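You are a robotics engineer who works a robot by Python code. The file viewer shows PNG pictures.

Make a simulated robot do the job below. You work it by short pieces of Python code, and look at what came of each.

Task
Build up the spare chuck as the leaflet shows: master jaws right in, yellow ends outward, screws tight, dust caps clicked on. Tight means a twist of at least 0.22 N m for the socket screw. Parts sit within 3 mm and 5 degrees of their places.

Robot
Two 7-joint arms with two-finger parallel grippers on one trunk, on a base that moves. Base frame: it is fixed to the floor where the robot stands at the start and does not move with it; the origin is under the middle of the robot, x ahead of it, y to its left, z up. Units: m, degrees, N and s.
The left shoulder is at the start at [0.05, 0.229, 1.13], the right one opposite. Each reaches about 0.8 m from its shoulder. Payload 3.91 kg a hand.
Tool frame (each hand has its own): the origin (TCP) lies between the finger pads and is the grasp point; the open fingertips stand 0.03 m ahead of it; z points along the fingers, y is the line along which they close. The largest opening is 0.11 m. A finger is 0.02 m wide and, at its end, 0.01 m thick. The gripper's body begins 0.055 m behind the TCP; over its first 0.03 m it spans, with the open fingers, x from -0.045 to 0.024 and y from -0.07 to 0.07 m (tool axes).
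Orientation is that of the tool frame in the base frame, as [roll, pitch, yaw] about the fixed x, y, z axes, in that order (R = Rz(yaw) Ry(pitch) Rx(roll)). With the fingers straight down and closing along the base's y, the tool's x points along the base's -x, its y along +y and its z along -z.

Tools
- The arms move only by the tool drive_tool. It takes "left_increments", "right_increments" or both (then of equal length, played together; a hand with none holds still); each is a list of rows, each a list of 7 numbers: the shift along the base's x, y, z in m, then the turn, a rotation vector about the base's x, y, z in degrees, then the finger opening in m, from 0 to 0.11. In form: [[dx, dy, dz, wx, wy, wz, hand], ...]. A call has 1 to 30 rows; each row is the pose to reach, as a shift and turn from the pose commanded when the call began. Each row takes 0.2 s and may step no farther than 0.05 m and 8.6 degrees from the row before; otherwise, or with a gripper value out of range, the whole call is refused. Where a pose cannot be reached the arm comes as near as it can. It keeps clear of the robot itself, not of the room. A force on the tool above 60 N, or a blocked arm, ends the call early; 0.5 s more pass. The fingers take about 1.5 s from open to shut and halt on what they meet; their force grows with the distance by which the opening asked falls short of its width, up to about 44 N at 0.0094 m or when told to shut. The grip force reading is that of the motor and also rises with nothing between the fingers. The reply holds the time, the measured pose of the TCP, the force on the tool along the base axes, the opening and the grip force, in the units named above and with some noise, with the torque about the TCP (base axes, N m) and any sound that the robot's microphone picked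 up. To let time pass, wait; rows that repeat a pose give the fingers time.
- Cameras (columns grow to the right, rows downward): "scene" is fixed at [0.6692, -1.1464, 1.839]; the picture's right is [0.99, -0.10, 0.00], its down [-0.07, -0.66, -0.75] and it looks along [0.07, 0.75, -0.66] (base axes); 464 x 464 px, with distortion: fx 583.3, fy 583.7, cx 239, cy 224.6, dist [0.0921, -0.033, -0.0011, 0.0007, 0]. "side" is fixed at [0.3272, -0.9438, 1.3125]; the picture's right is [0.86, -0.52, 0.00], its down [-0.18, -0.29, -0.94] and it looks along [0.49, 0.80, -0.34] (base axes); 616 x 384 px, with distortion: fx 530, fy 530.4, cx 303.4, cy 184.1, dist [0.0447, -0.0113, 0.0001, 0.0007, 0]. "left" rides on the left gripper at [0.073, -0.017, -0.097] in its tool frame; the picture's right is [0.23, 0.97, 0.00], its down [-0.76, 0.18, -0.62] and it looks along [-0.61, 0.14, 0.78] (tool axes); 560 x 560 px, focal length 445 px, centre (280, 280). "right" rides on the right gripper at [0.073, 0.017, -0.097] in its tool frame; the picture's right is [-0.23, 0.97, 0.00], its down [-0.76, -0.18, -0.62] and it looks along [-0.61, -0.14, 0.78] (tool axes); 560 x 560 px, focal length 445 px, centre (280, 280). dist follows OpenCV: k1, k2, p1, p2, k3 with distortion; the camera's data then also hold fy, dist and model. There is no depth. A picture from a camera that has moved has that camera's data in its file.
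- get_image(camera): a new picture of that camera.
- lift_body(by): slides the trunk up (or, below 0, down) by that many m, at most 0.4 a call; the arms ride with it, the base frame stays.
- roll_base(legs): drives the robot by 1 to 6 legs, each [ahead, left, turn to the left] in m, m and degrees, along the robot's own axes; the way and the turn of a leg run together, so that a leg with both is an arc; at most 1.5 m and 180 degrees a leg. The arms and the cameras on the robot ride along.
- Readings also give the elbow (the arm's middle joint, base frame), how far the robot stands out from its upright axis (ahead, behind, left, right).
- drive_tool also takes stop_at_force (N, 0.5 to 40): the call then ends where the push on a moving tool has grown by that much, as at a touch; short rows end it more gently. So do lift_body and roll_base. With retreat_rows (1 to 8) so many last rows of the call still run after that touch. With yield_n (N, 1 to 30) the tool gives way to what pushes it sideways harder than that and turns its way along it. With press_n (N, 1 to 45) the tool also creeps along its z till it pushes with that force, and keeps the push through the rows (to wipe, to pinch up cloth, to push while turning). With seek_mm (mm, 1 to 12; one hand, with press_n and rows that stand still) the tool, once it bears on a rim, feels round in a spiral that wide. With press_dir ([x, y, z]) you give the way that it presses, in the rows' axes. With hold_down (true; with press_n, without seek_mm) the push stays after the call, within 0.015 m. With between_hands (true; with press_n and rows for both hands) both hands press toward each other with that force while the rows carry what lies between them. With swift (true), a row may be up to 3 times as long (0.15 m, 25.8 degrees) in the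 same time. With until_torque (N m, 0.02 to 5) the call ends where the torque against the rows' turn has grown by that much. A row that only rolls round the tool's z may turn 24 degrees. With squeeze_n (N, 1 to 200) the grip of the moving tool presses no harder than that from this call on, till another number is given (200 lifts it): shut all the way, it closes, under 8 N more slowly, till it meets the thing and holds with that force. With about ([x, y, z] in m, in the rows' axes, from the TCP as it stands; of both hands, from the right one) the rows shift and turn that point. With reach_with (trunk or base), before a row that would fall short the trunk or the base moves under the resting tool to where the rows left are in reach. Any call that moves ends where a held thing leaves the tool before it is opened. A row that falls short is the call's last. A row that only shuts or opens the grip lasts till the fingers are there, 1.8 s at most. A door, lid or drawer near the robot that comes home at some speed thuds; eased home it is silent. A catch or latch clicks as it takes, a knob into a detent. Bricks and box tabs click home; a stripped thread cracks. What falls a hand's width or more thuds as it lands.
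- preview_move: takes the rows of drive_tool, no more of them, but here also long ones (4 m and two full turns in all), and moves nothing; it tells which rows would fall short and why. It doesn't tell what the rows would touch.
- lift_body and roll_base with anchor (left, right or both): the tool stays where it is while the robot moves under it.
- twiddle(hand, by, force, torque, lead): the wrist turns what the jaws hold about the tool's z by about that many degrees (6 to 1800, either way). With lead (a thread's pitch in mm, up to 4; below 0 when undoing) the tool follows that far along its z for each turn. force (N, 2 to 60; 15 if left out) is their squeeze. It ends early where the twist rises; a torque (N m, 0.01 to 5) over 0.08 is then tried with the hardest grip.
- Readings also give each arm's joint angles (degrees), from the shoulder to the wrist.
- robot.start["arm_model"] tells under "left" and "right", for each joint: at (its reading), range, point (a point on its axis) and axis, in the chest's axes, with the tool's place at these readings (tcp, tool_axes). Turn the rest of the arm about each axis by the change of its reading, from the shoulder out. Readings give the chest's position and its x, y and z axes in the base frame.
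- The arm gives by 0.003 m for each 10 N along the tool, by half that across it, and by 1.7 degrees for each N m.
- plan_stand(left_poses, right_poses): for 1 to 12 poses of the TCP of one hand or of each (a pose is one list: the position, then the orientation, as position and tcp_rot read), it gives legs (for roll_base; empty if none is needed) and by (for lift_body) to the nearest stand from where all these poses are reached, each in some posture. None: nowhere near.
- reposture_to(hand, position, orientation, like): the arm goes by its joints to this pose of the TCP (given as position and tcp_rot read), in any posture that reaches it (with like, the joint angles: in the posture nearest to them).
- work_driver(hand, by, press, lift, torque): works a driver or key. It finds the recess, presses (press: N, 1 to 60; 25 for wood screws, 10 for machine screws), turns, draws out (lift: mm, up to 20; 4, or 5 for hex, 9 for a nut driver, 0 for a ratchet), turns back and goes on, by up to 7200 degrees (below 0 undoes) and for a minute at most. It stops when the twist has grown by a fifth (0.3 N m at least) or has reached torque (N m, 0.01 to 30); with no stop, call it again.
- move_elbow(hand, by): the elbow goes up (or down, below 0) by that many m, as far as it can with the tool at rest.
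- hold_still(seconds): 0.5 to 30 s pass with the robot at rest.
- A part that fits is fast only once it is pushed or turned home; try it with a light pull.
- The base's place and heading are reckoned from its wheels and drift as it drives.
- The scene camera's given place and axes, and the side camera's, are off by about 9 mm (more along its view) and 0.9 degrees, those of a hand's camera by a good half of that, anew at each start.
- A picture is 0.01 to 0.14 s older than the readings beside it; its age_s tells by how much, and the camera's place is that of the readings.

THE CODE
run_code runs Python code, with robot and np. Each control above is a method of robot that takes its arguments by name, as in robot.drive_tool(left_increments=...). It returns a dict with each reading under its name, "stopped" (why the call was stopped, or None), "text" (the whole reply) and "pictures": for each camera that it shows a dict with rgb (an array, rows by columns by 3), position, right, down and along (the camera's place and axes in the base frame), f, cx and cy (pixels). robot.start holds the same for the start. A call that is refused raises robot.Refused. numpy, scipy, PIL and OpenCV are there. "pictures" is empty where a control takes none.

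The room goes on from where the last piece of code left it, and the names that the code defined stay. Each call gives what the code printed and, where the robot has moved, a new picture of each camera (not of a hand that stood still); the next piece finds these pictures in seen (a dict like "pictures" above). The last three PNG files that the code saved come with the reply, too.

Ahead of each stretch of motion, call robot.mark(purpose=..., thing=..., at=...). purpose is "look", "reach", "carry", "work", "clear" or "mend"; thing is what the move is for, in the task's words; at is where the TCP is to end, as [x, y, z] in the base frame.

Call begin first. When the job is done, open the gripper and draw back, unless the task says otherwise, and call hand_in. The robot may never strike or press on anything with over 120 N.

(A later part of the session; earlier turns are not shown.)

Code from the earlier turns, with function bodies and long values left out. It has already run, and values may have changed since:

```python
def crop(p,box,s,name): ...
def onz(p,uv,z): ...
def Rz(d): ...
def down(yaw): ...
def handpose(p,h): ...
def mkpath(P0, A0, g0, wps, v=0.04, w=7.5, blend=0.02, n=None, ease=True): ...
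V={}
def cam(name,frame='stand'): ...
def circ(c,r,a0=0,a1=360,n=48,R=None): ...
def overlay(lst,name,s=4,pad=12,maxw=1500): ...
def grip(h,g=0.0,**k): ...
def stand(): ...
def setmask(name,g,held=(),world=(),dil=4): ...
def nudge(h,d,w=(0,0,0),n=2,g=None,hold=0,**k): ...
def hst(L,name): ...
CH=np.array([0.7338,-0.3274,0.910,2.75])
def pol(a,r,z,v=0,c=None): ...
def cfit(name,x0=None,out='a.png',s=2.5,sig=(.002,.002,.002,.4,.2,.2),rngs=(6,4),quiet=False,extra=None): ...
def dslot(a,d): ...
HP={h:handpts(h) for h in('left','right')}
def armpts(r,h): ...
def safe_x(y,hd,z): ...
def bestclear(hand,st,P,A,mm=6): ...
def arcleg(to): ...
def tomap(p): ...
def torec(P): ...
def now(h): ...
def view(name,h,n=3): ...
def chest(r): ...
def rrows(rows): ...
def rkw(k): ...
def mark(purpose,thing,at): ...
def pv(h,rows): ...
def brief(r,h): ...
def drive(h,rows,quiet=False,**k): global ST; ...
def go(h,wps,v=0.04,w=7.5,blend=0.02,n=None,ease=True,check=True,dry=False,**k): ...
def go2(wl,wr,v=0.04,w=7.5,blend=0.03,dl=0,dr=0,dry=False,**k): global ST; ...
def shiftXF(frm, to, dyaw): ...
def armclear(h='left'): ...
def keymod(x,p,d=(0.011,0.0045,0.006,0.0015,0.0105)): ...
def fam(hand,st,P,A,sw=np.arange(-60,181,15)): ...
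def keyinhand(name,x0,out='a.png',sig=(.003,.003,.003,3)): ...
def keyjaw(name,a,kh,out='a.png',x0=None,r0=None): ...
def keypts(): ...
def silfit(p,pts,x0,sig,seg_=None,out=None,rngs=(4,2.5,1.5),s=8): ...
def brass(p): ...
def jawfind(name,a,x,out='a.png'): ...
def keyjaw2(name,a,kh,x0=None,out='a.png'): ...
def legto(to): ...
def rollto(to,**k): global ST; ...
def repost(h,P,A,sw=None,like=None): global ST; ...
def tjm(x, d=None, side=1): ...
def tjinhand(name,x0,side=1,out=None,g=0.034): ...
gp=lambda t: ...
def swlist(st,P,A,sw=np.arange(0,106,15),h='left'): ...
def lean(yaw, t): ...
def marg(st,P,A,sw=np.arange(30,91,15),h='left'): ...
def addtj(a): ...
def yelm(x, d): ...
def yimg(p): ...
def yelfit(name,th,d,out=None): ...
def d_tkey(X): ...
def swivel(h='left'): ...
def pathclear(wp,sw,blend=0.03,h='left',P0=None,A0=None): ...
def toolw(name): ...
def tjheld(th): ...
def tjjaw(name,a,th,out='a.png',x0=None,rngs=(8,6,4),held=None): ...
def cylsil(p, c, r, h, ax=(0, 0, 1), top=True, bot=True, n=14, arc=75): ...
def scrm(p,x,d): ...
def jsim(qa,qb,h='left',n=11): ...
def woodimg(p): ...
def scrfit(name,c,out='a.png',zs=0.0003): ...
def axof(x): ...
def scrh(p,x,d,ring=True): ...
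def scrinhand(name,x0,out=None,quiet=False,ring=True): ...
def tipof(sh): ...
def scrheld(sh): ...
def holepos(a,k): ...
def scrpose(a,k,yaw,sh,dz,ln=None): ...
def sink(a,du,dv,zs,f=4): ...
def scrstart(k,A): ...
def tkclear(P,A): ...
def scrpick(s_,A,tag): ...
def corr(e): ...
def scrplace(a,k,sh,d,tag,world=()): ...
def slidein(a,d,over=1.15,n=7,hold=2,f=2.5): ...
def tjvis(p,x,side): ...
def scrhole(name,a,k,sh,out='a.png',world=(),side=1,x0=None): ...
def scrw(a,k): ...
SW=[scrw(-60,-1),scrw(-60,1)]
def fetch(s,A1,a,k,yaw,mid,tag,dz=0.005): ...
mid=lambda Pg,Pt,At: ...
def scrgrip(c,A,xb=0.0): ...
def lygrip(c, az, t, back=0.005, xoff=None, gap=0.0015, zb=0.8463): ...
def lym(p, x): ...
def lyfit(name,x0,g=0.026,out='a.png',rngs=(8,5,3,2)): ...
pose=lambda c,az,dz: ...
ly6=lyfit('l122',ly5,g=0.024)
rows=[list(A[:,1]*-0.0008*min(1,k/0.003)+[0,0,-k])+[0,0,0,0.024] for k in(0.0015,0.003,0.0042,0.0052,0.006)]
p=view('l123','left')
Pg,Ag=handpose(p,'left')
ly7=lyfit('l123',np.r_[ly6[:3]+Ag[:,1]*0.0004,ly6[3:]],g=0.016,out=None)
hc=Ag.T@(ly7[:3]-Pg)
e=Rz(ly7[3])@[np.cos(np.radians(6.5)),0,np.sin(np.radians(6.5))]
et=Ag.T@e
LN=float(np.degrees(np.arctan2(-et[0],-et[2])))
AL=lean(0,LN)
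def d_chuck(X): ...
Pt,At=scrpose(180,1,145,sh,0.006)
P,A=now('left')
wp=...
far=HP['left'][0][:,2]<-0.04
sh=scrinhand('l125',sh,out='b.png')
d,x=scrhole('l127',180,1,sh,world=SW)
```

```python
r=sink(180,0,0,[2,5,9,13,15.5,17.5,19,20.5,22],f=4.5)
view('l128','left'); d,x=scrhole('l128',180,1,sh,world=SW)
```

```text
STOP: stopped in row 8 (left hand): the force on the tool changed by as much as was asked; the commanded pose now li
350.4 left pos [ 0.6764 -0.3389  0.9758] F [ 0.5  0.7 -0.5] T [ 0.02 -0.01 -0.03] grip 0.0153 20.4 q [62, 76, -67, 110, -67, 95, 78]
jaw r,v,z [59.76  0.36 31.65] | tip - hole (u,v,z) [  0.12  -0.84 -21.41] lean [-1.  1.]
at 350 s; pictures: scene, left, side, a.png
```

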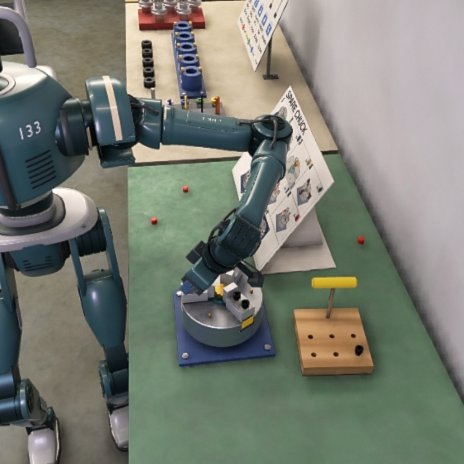

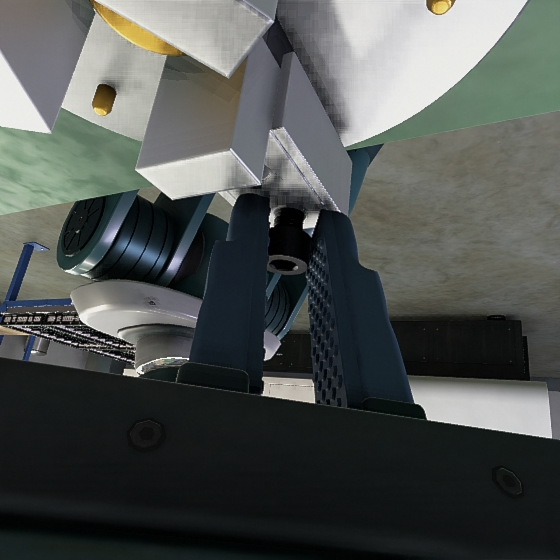

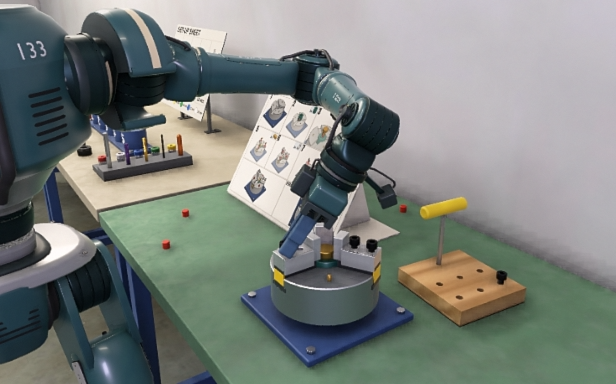

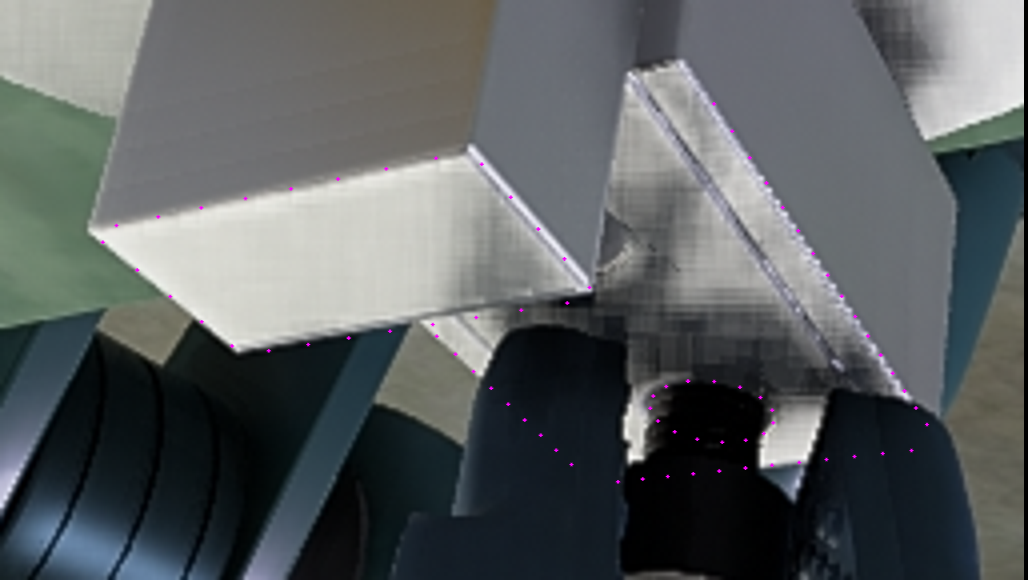

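```python
mark('clear','socket screw',np.array([0.69,-0.35,1.01]))
r=drive('left',[[0,0,0.001,0,0,0,0.025]])
view('l129','left'); hst([np.array(crop(V[n],(220,150,360,300),5,'a.png')) for n in('l128','l129')],'a.png')
LN=20; AL=lean(0,LN)
for yaw in(2.75,30,50): A_=lean(yaw,20); c,G,H=scrstart(6,A_); print(yaw,[round(float(tkclear(G+[0,0,z],A_)),3) for z in(0,0.02,0.04,0.06)],marg(stand(),G,A_))
for yaw in(2.75,182.75):
  for dz in(0.032,0.06): print(yaw); swlist(stand(),holepos(180,-1)+[0,0,dz]+Rz(yaw)@[-0.008,0,0],lean(yaw,20),sw=[45,60,75,90,100])
```

```text
351.2 left pos [ 0.6772 -0.339   0.9757] F [-0.  -0.4 -0.2] T [ 0.03 -0.02  0.  ] grip 0.0252 0.0 q [62, 76, -67, 110, -67, 95, 78]
2.75 [0.018, 0.017, 0.022, 0.033] (75, 46, 61, -94)
30 [0.03, 0.029, 0.037, 0.051] (75, 38, 47, -74)
50 [0.047, 0.046, 0.052, 0.063] (60, 29, 31, -64)
2.75
     75 [117, 66, -128, 137, -103, 91, -30] m 7 clear [0.152 0.209 0.467] E [ 0.84 -0.16  1.24]
     90 [80, 71, -88, 137, -108, 104, -34] m 7 clear [0.101 0.209 0.467] E [ 0.85 -0.14  1.17]
     100 [55, 68, -60, 137, -113, 113, -37] m 2 clear [0.081 0.209 0.467] E [ 0.84 -0.14  1.12]
     45 [-36, 137, 17, 137, -94, 63, -26] m 7 clear [0.289 0.209 0.467] E [ 0.78 -0.19  1.36]
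     60 [-45, 124, 30, 137, -98, 77, -27] m 7 clear [0.22  0.209 0.467] E [ 0.82 -0.17  1.31]
     75 [-63, 114, 52, 137, -103, 91, -30] m 3 clear [0.152 0.209 0.467] E [ 0.84 -0.16  1.24]
2.75
     75 [124, 66, -129, 138, -97, 92, -32] m 6 clear [0.165 0.221 0.467] E [ 0.84 -0.15  1.26]
     90 [88, 71, -90, 138, -103, 106, -34] m 6 clear [0.109 0.221 0.467] E [ 0.85 -0.14  1.18]
     45 [-30, 137, 17, 138, -87, 64, -30] m 6 clear [0.305 0.221 0.467] E [ 0.77 -0.17  1.38]
     60 [-38, 125, 29, 138, -92, 78, -30] m 6 clear [0.235 0.221 0.467] E [ 0.81 -0.16  1.32]
     75 [-56, 114, 51, 138, -97, 92, -32] m 6 clear [0.165 0.221 0.467] E [ 0.84 -0.15  1.26]
182.75
     90 [-6, 87, 1, 123, -77, 79, 112] m 21 clear [0.094 0.157 0.338] E [ 0.85 -0.04  1.17]
     100 [-4, 78, 3, 123, -82, 88, 113] m 21 clear [0.076 0.157 0.338] E [ 0.84 -0.04  1.12]
     45 [-18, 126, -11, 123, -45, 44, 90] m 21 clear [0.223 0.157 0.338] E [ 0.81 -0.11  1.35]
     60 [-14, 113, -7, 123, -59, 55, 101] m 21 clear [0.192 0.157 0.338] E [ 0.83 -0.07  1.3 ]
     75 [-10, 100, -3, 123, -69, 67, 108] m 21 clear [0.141 0.157 0.338] E [ 0.85 -0.05  1.24]
182.75
     90 [-31, 89, 29, 123, -73, 81, 113] m 21 clear [0.102 0.168 0.338] E [ 0.85 -0.04  1.18]
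     100 [-1, 81, 5, 123, -77, 90, 115] m 21 clear [0.081 0.168 0.338] E [ 0.85 -0.04  1.14]
     45 [-13, 128, -12, 123, -41, 47, 89] m 19 clear [0.238 0.168 0.338] E [ 0.8  -0.09  1.37]
     60 [-8, 115, -8, 123, -54, 57, 100] m 21 clear [0.211 0.168 0.338] E [ 0.83 -0.06  1.31]
     75 [-3, 102, -5, 123, -65, 69, 107] m 21 clear [0.155 0.168 0.338] E [ 0.85 -0.05  1.25]
at 351 s; pictures: scene, left, side, a.png
```

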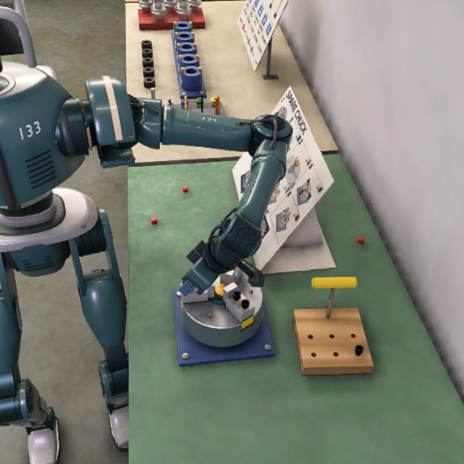

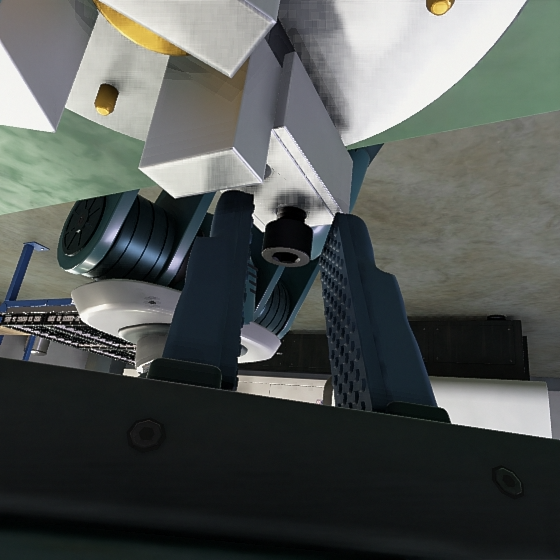

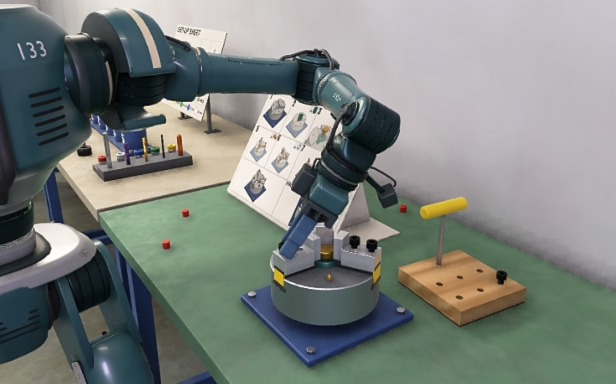

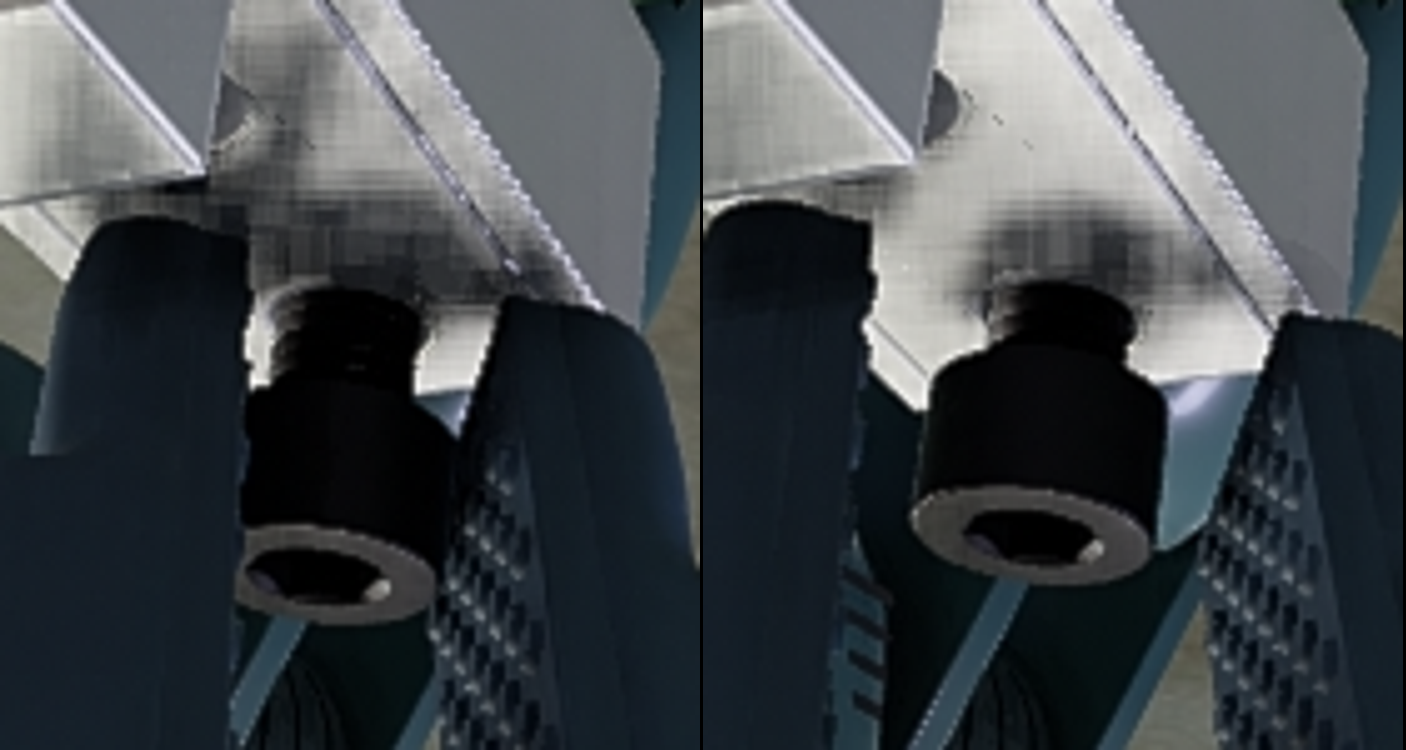

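```python
SW.append(scrw(180,1)); A1=lean(40,LN); s6,G,H=scrstart(6,A1); P,A=now('left')
mark('reach','socket screw',G)
wp=[(P+[0.008,-0.006,0.038],lean(143,30),0.027),([0.85,-0.44,1.01],lean(85,22),0.028),(H+[-0.02,-0.01,0.035],A1,0.028),(H,A1,0.028)]
print(min(tkclear(P_,A_) for P_,A_,g_ in mkpath(P,A,0.028,wp,blend=0.02)))
r=go('left',wp,blend=0.02)
p=view('l130','left'); setmask('l130',0.028,dil=1); s=scrfit('l130',s6)
```

```text
0.04632205258796636
355.2 left pos [ 0.9881 -0.4569  0.9138] F [-0.4 -0.6  0.1] T [0.01 0.02 0.02] grip 0.0274 0.1 q [82, 53, -97, 44, -102, 84, -68]
  cam-tcp [ 0.9894 -0.4585  0.9123] yaw 39.96 z-axis [ 0.2563  0.212  -0.9431]
efit [1.00501, -0.44635, 0.86433] sd [0.0002, 0.00022, 0.00026] n 40 med 0.19 in1 1.00
at 355 s; pictures: scene, left, side, a.png
```

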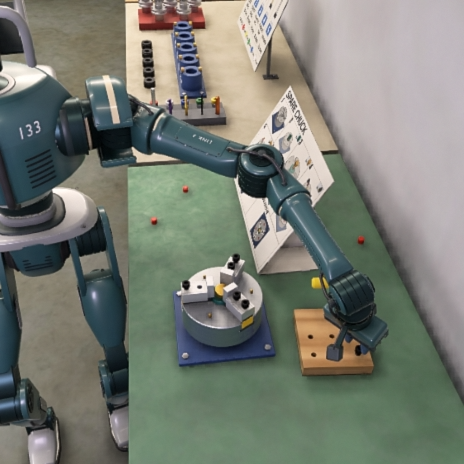

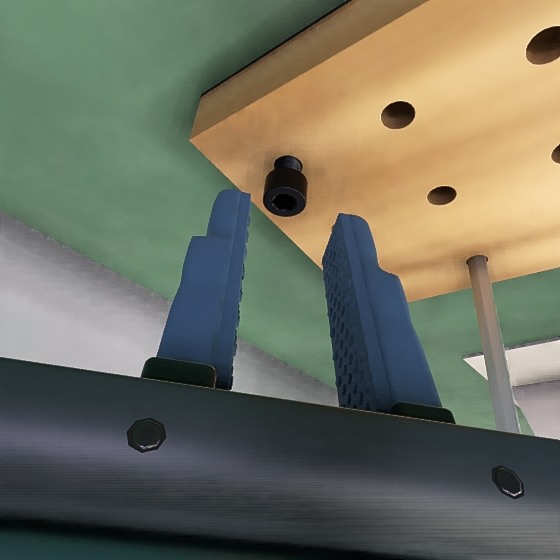

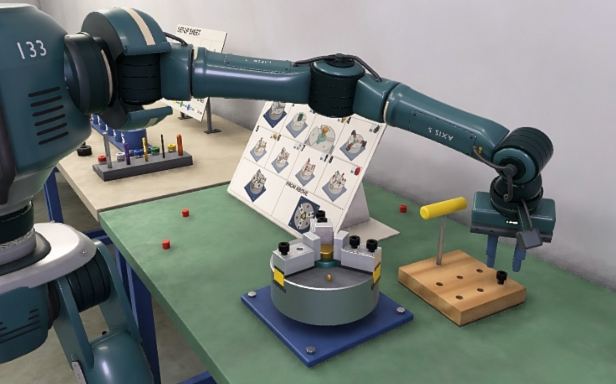

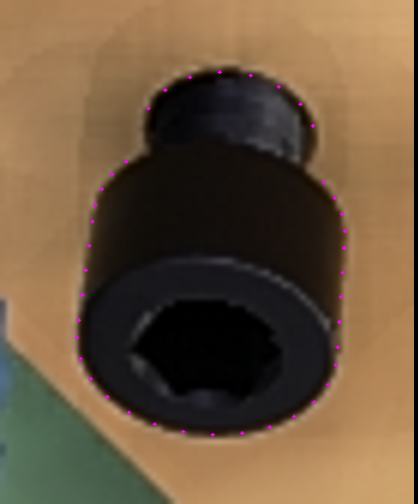

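```python
G=scrgrip(s,A1,-0.0012)+[0,0,0.0008]; r=go('left',[(G,A1,0.028)],v=0.02)
p=view('l131','left'); P,A=handpose(p,'left'); setmask('l131',0.028,dil=1); s_=scrfit('l131',s,out=None)
print('head top in tool',(A.T@(s_-P)*1000).round(2))
e=scrgrip(s_,A,-0.0012)+[0,0,0.0008]-P
if np.linalg.norm(e)>0.002: r=nudge('left',e*0.7,n=2)
r=grip('left',0.0,squeeze_n=20)
p=view('l132','left'); Pg,Ag=handpose(p,'left'); c0=AL@(Ag.T@(s_-Pg)); print('head top in hand',(c0*1000).round(2))
mark('carry','socket screw',holepos(180,-1)+[-0.01,0,0.032])
r=go('left',[(Pg+[0,0,0.034],Ag,None)],v=0.02,stop_at_force=10)
view('l133','left'); sh=scrinhand('l133',np.r_[c0[0]+0.0005,0.0006,c0[2],0,0],out='b.png')
hst([np.array(crop(V[n],(220,120,360,300),4,'a.png')) for n in('l132','l133')],'a.png')
```

```text
356.3 left pos [ 0.9925 -0.4518  0.8834] F [ 0.5 -0.8 -0.5] T [0.   0.   0.03] grip 0.0274 0.1 q [78, 52, -97, 41, -102, 80, -69]
  cam-tcp [ 0.9943 -0.4516  0.8836] yaw 39.98 z-axis [ 0.2685  0.2194 -0.938 ]
efit [1.00854, -0.44045, 0.86425] sd [0.00028, 0.00028, 0.00027] n 20 med 0.39 in1 0.90
head top in tool [-10.21  -0.5   24.36]
357.1 left pos [ 0.9995 -0.4477  0.882 ] F [ 0.6 -0.3 -0.3] T [0.03 0.01 0.  ] grip 0.0274 0.1 q [78, 52, -97, 40, -102, 80, -70]
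358.3 left pos [ 0.9996 -0.4474  0.882 ] F [ 0.3 -0.7 -0.7] T [-0.   -0.06  0.01] grip 0.0155 17.0 q [78, 52, -97, 40, -102, 80, -70]
head top in hand [ 10.68  -1.07 -18.28]
360.1 left pos [ 1.0006 -0.4459  0.9157] F [ 0.6  0.8 -0.4] T [-0.03  0.06  0.02] grip 0.0155 16.7 q [82, 54, -97, 44, -103, 84, -69]
  cam-tcp [ 1.0001 -0.4462  0.9161] yaw 40.11 z-axis [ 0.2688  0.2198 -0.9378]
efit [0.01101, 0.00069, -0.01829, 0.9322, -1.23288] sd [0.00025, 0.00021, 0.00018, 0.4066, 0.34729] n 30 med 0.53 in1 0.70
at 360 s; pictures: scene, left, side, b.png, a.png
```

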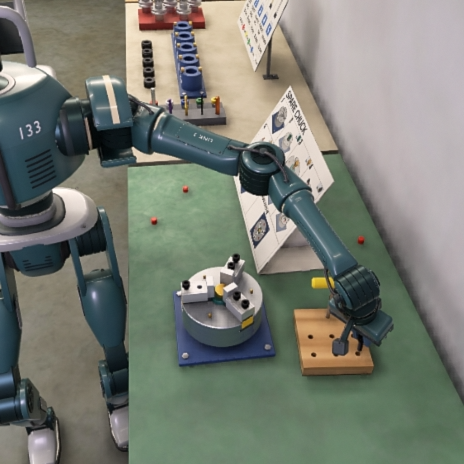

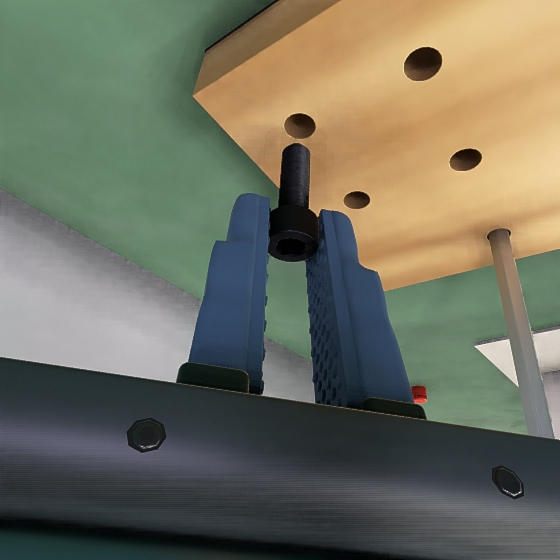

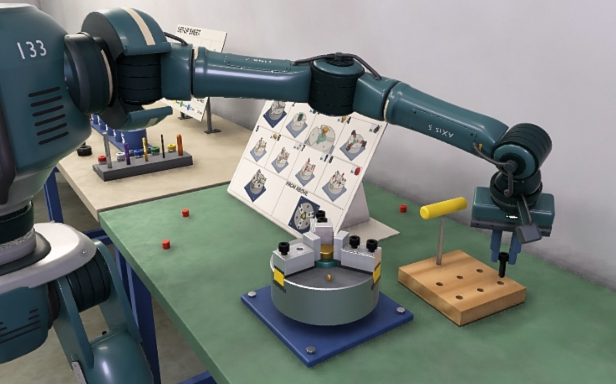

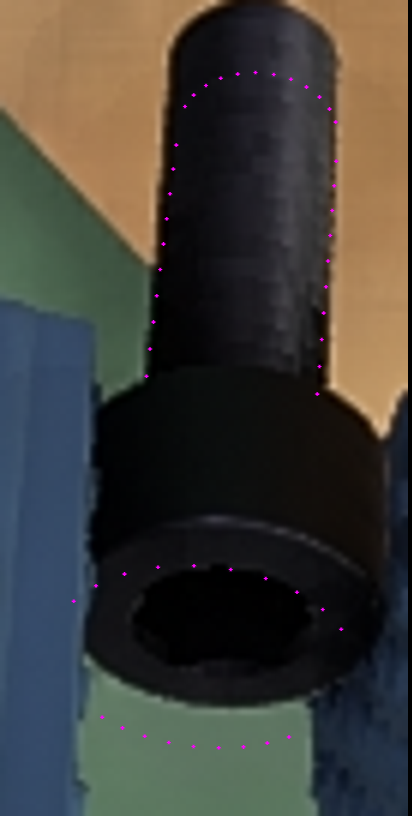

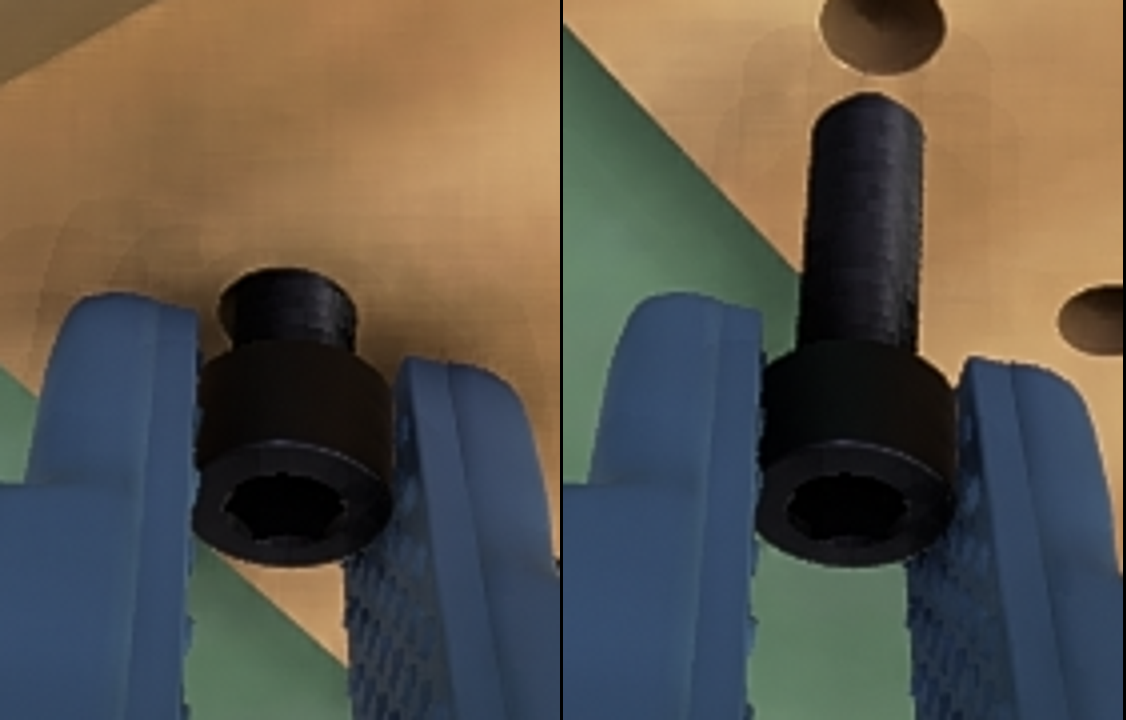

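```python
setmask('l133',0.016,dil=0); p=toolw('l133'); c1=onz(p,(291,246.5),-(Pg[2]-0.8646)); print(c1)
sh=scrinhand('l133',np.r_[c1,0,0],out='b.png'); hc=AL.T@(sh[:3]-[0,0,0.005]); print('head centre in tool',hc*1000, tipof(sh))
```

```text
[ 0.0061  0.0006 -0.0179]
efit [0.00603, 0.00066, -0.01778, -1.45284, 0.024] sd [0.00024, 0.00017, 0.00017, 0.31966, 0.29238] n 47 med 0.29 in1 0.96
head centre in tool [ 2.1268  0.6636 23.4628] [ 0.006  -0.0004 -0.058 ]
at 360 s; pictures: b.png
```

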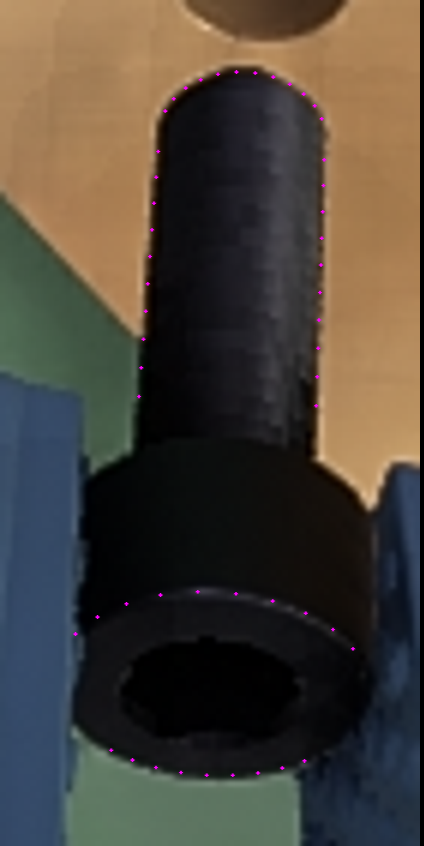

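```python
Pt,At=scrpose(180,-1,2.75,sh,0.005); P,A=now('left')
wp=[(P+[-0.02,0.0,0.05],lean(38,LN),None),([0.84,-0.44,1.025],lean(22,LN),None),([0.72,-0.385,1.03],lean(6,LN),None),(Pt+[0,-0.012,0.018],At,None),(Pt,At,None)]
print(min(tkclear(P_,A_) for P_,A_,g_ in mkpath(P,A,0.028,wp,blend=0.015)))
print([(P_+A_@AL.T@tipof(sh)).round(3).tolist() for P_,A_,g_ in mkpath(P,A,0.028,wp,blend=0.015)])
r=go('left',wp,blend=0.015)
view('l134','left'); sh2=scrinhand('l134',sh,out='b.png'); d,x=scrhole('l134',180,-1,sh,world=SW)
```

```text
0.04230634160460385
[[1.002, -0.443, 0.867], [0.991, -0.443, 0.893], [0.965, -0.442, 0.917], [0.93, -0.441, 0.931], [0.895, -0.44, 0.946], [0.86, -0.439, 0.961], [0.826, -0.429, 0.968], [0.791, -0.414, 0.969], [0.757, -0.399, 0.971], [0.724, -0.381, 0.971], [0.699, -0.354, 0.967], [0.688, -0.335, 0.954], [0.688, -0.33, 0.947]]
363.2 left pos [ 0.6822 -0.3311  1.0062] F [ 0.1 -0.1 -0.6] T [0.01 0.02 0.01] grip 0.015 16.4 q [94, 71, -95, 137, -101, 105, -34]
  cam-tcp [ 0.6803 -0.332   1.0044] yaw 2.60 z-axis [ 0.3439  0.0203 -0.9388]
efit [0.00582, 0.00064, -0.01768, -1.42778, 0.01501] sd [0.00024, 0.00017, 0.00017, 0.32006, 0.28428] n 46 med 0.38 in1 0.98
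jaw r,v,z [59.32 -0.19 31.04] | tip - hole (u,v,z) [2.81 2.75 4.78] lean [ 0.1 -1.2]
at 363 s; pictures: scene, left, side, b.png, a.png
```

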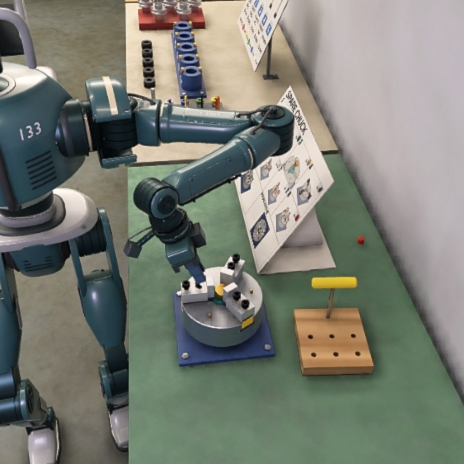

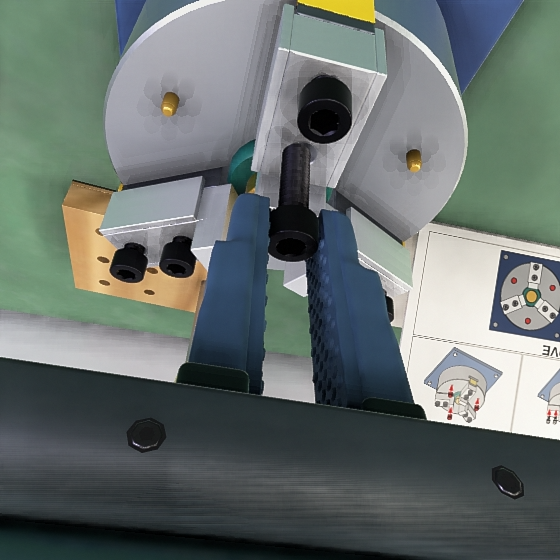

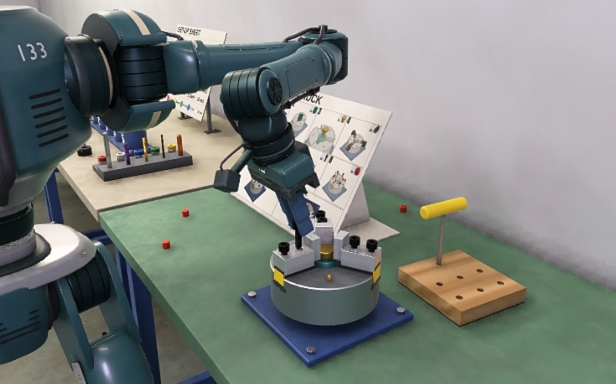

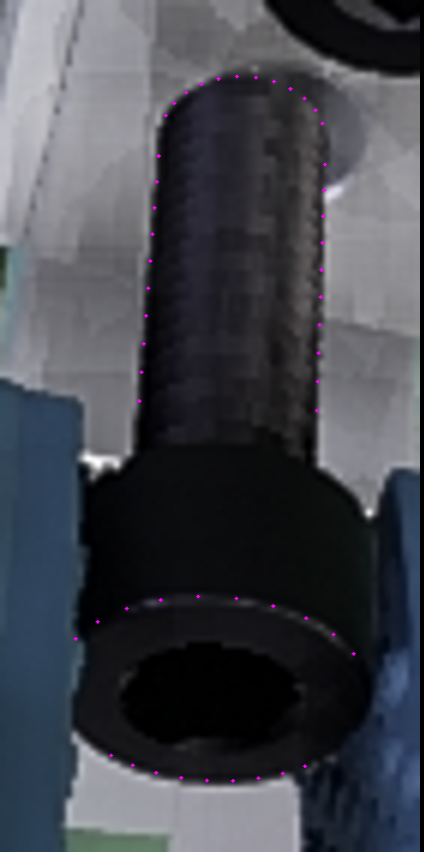

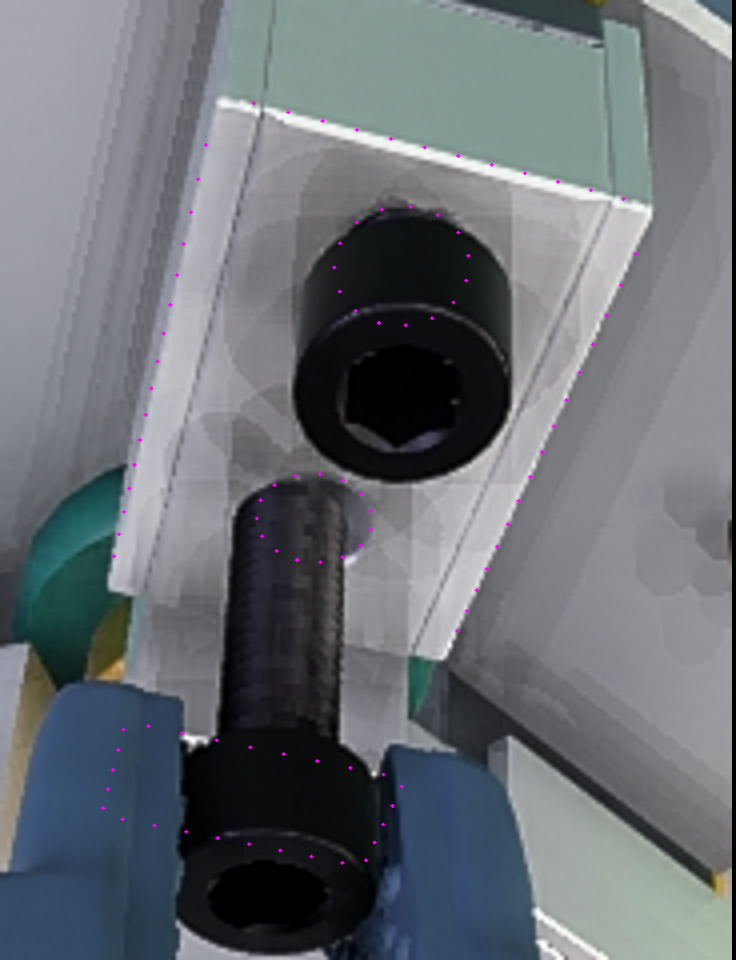

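```python
r=nudge('left',dslot(180,[-d[0]*0.6,-d[1]*0.6,-(d[2]-2.4)]),n=2)
view('l135','left'); d,x=scrhole('l135',180,-1,sh,world=SW,out='b.png')
r=slidein(180,d,over=1.0,n=6,hold=2)
view('l136','left'); sh2=scrinhand('l136',sh); d,x=scrhole('l136',180,-1,sh,world=SW)
```

```text
364.0 left pos [ 0.6829 -0.3294  1.002 ] F [ 0.2 -0.  -0.6] T [-0.03  0.    0.02] grip 0.015 16.1 q [94, 71, -95, 137, -102, 105, -35]
jaw r,v,z [59.9   0.19 31.93] | tip - hole (u,v,z) [0.98 0.4  0.77] lean [ 0.1 -1.2]
365.8 left pos [ 0.6829 -0.3296  1.0006] F [0.4 0.5 2.7] T [-0.   -0.02  0.02] grip 0.015 16.9 q [93, 72, -95, 137, -102, 105, -35]
efit [0.00584, 0.00062, -0.01768, -1.31767, 0.1164] sd [0.00024, 0.00017, 0.00017, 0.32804, 0.28599] n 47 med 0.33 in1 0.94
jaw r,v,z [59.86  0.25 31.89] | tip - hole (u,v,z) [ 0.15  0.57 -0.13] lean [ 0.2 -1.2]
at 366 s; pictures: scene, left, side, b.png, a.png
```

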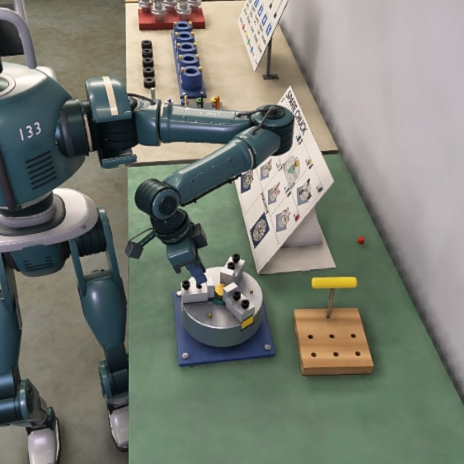

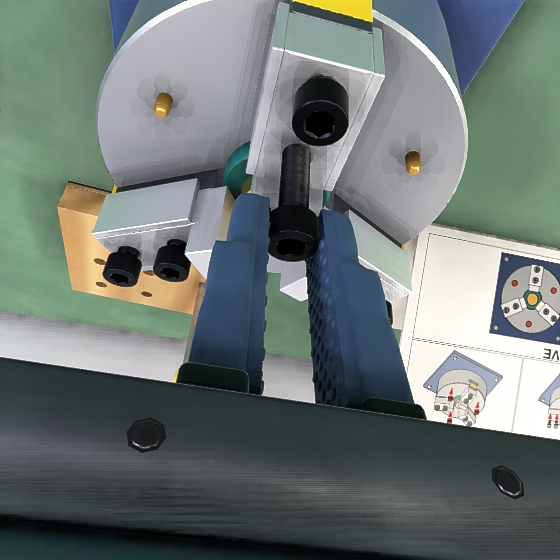

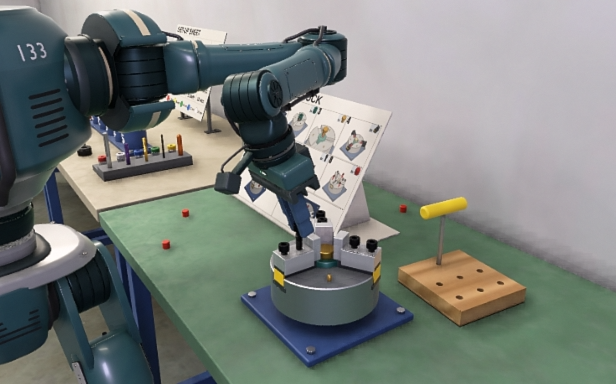

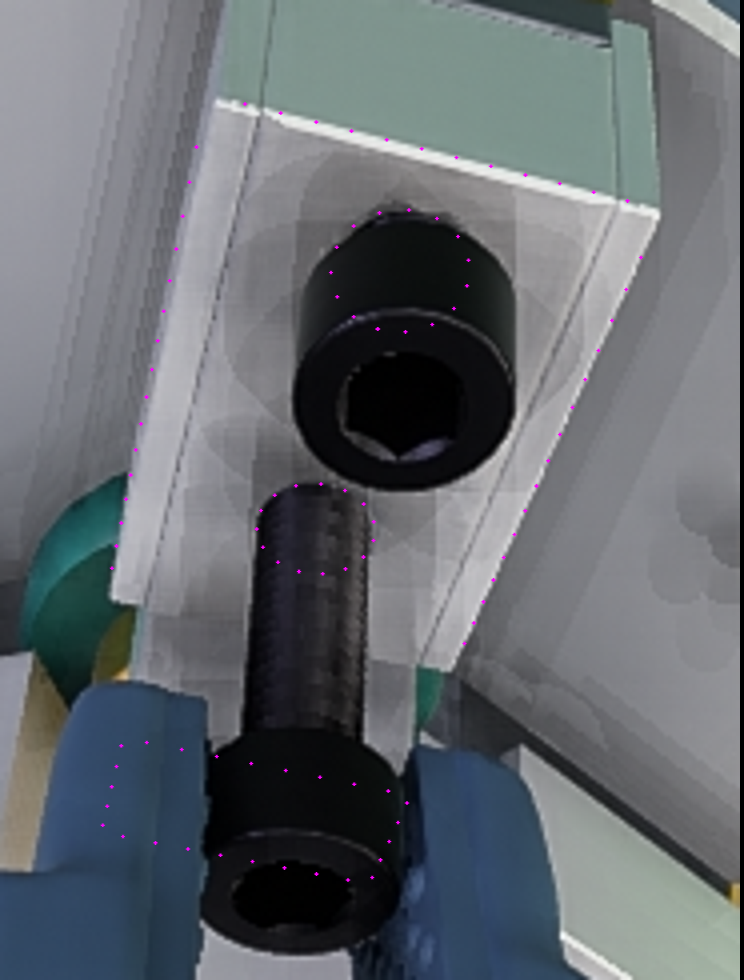

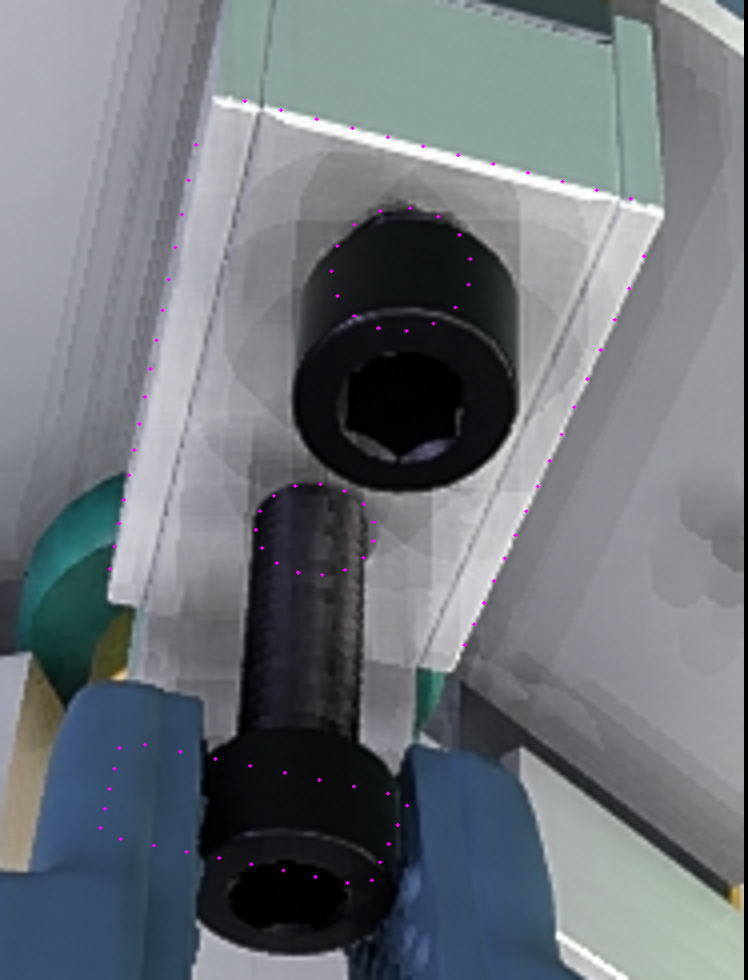

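```python
r=slidein(180,[0.5,1.1],over=1.0,n=6,hold=3)
view('l137','left'); d,x=scrhole('l137',180,-1,sh,world=SW)
if d[2]<-1.5:
    r=sink(180,0.2,0,[k for k in(2,5,9,13,16,18,20,22,24,25.5,27) if k<28.5+d[2]],f=4.5)
    view('l138','left'); d,x=scrhole('l138',180,-1,sh,world=SW)
```

```text
367.9 left pos [ 0.6846 -0.3279  0.9957] F [ 0.3 -0.5 -0.2] T [-0.03  0.02 -0.02] grip 0.015 17.0 q [92, 72, -96, 137, -103, 104, -35]
jaw r,v,z [60.06  0.3  31.8 ] | tip - hole (u,v,z) [-1.41 -0.75 -6.1 ] lean [ 0.  -1.1]
STOP: stopped in row 5 (left hand): the force on the tool changed by as much as was asked; the commanded pose now li
369.4 left pos [ 0.684  -0.3277  0.9851] F [0.1 1.  0.2] T [0.   0.01 0.02] grip 0.015 16.4 q [91, 72, -96, 137, -105, 103, -34]
jaw r,v,z [59.6   0.23 31.67] | tip - hole (u,v,z) [  0.06  -1.02 -15.7 ] lean [ 0.1 -1.2]
at 369 s; pictures: scene, left, side, a.png
```

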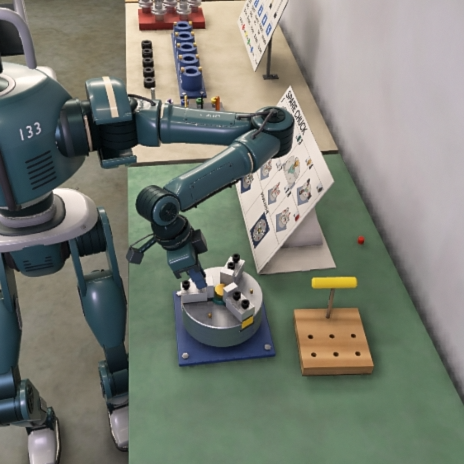

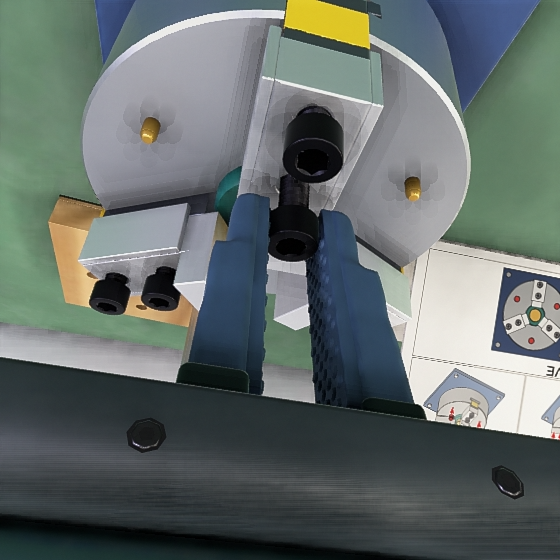

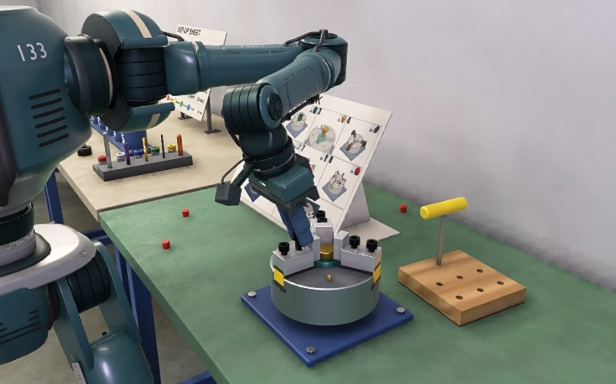

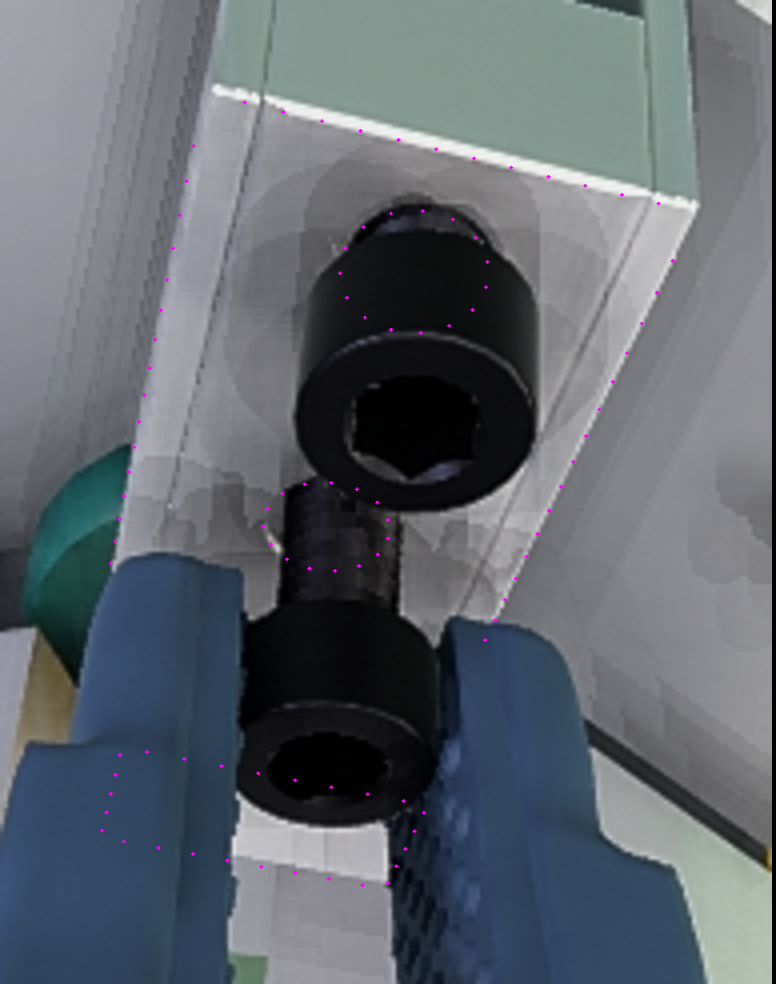

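```python
mark('clear','socket screw',np.array([0.675,-0.33,1.01]))
r=drive('left',[[-0.001,0,0.001,0,0,0,0.026]])
view('l139','left'); setmask('l139',0.026,world=[scrw(180,-1)]+SW,dil=2); x=cfit('l139',out=None,sig=(.003,.003,.002,.4,.1,.1),rngs=(8,6,4))
p=cam('l139'); cs=[circ(pol(180,0.0596+k*0.0135,x[2]+0.0314+0.0152,c=x),0.008,n=24) for k in(-1,1)]
overlay([(p,cs)],'a.png',s=6,pad=25)
```

```text
370.1 left pos [ 0.6838 -0.3268  0.9868] F [0.  0.  0.2] T [ 0.01 -0.02 -0.03] grip 0.0262 0.0 q [91, 72, -96, 137, -104, 103, -34]
efit [0.73506, -0.32679, 0.91204, 2.77458, -0.07702, -0.10366] sd [6e-05, 4e-05, 0.0001, 0.08772, 0.05009, 0.07194] n 157 med 0.17 in1 0.99
at 370 s; pictures: scene, left, side, a.png
```

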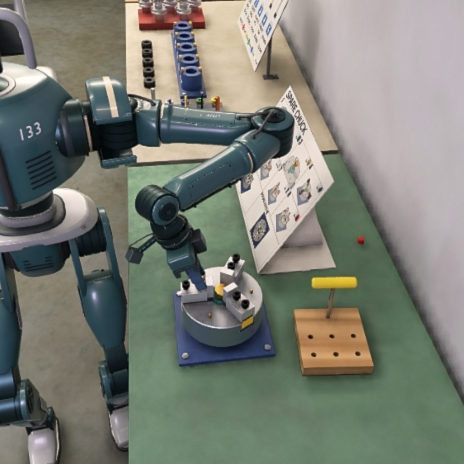

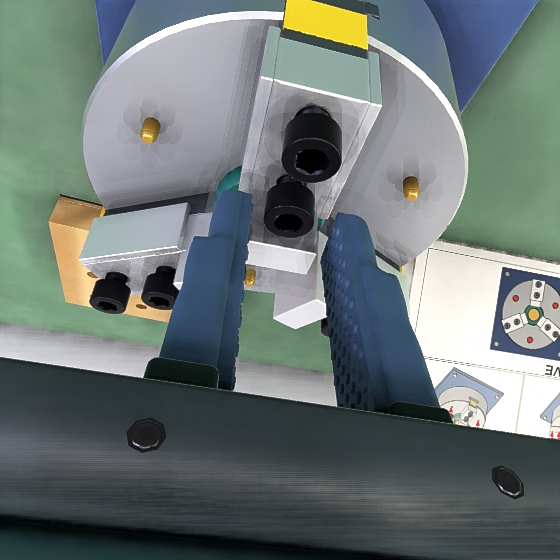

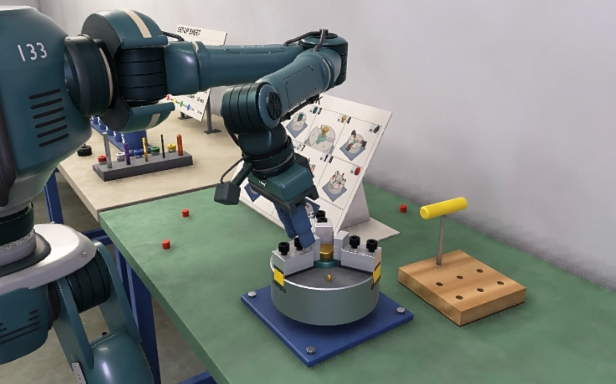

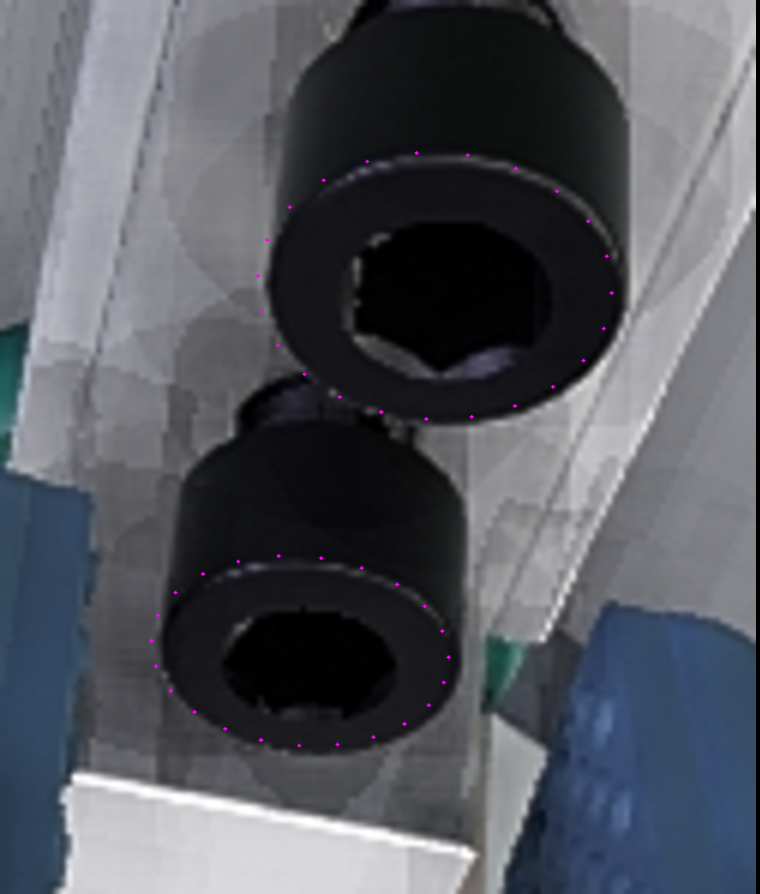

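```python
SW.append(scrw(180,-1)); LN=0; AL=lean(0,0)
TK=np.array([0.9632,-0.3455,0.9536,-2.4]); P,A=now('left')
mark('reach','hex key',[TK[0],TK[1],0.9356])
wp=[(P+[-0.002,0,0.04],lean(2.5,19),0.028),([0.83,-0.34,1.035],lean(0,8),0.04),([TK[0]-0.005,TK[1],1.03],down(-2.4),0.042),([TK[0],TK[1],1.005],down(-2.4),0.042)]
r=go('left',wp,blend=0.02); armclear()
p=view('l140','left'); crop(p,(160,60,420,380),3,'a.png')
```

```text
372.8 left pos [ 0.9657 -0.3427  1.0026] F [ 0.9  0.1 -0.2] T [-0.02  0.04 -0.01] grip 0.0422 0.0 q [88, 86, -87, 80, -90, 92, -110]
  cam-tcp [ 0.9635 -0.3443  1.0028] yaw -2.55 z-axis [-0.0034  0.001  -1.    ]
clear arm/hand/wall [0.0905 0.0938 0.1592]
at 373 s; pictures: scene, left, side, a.png
```

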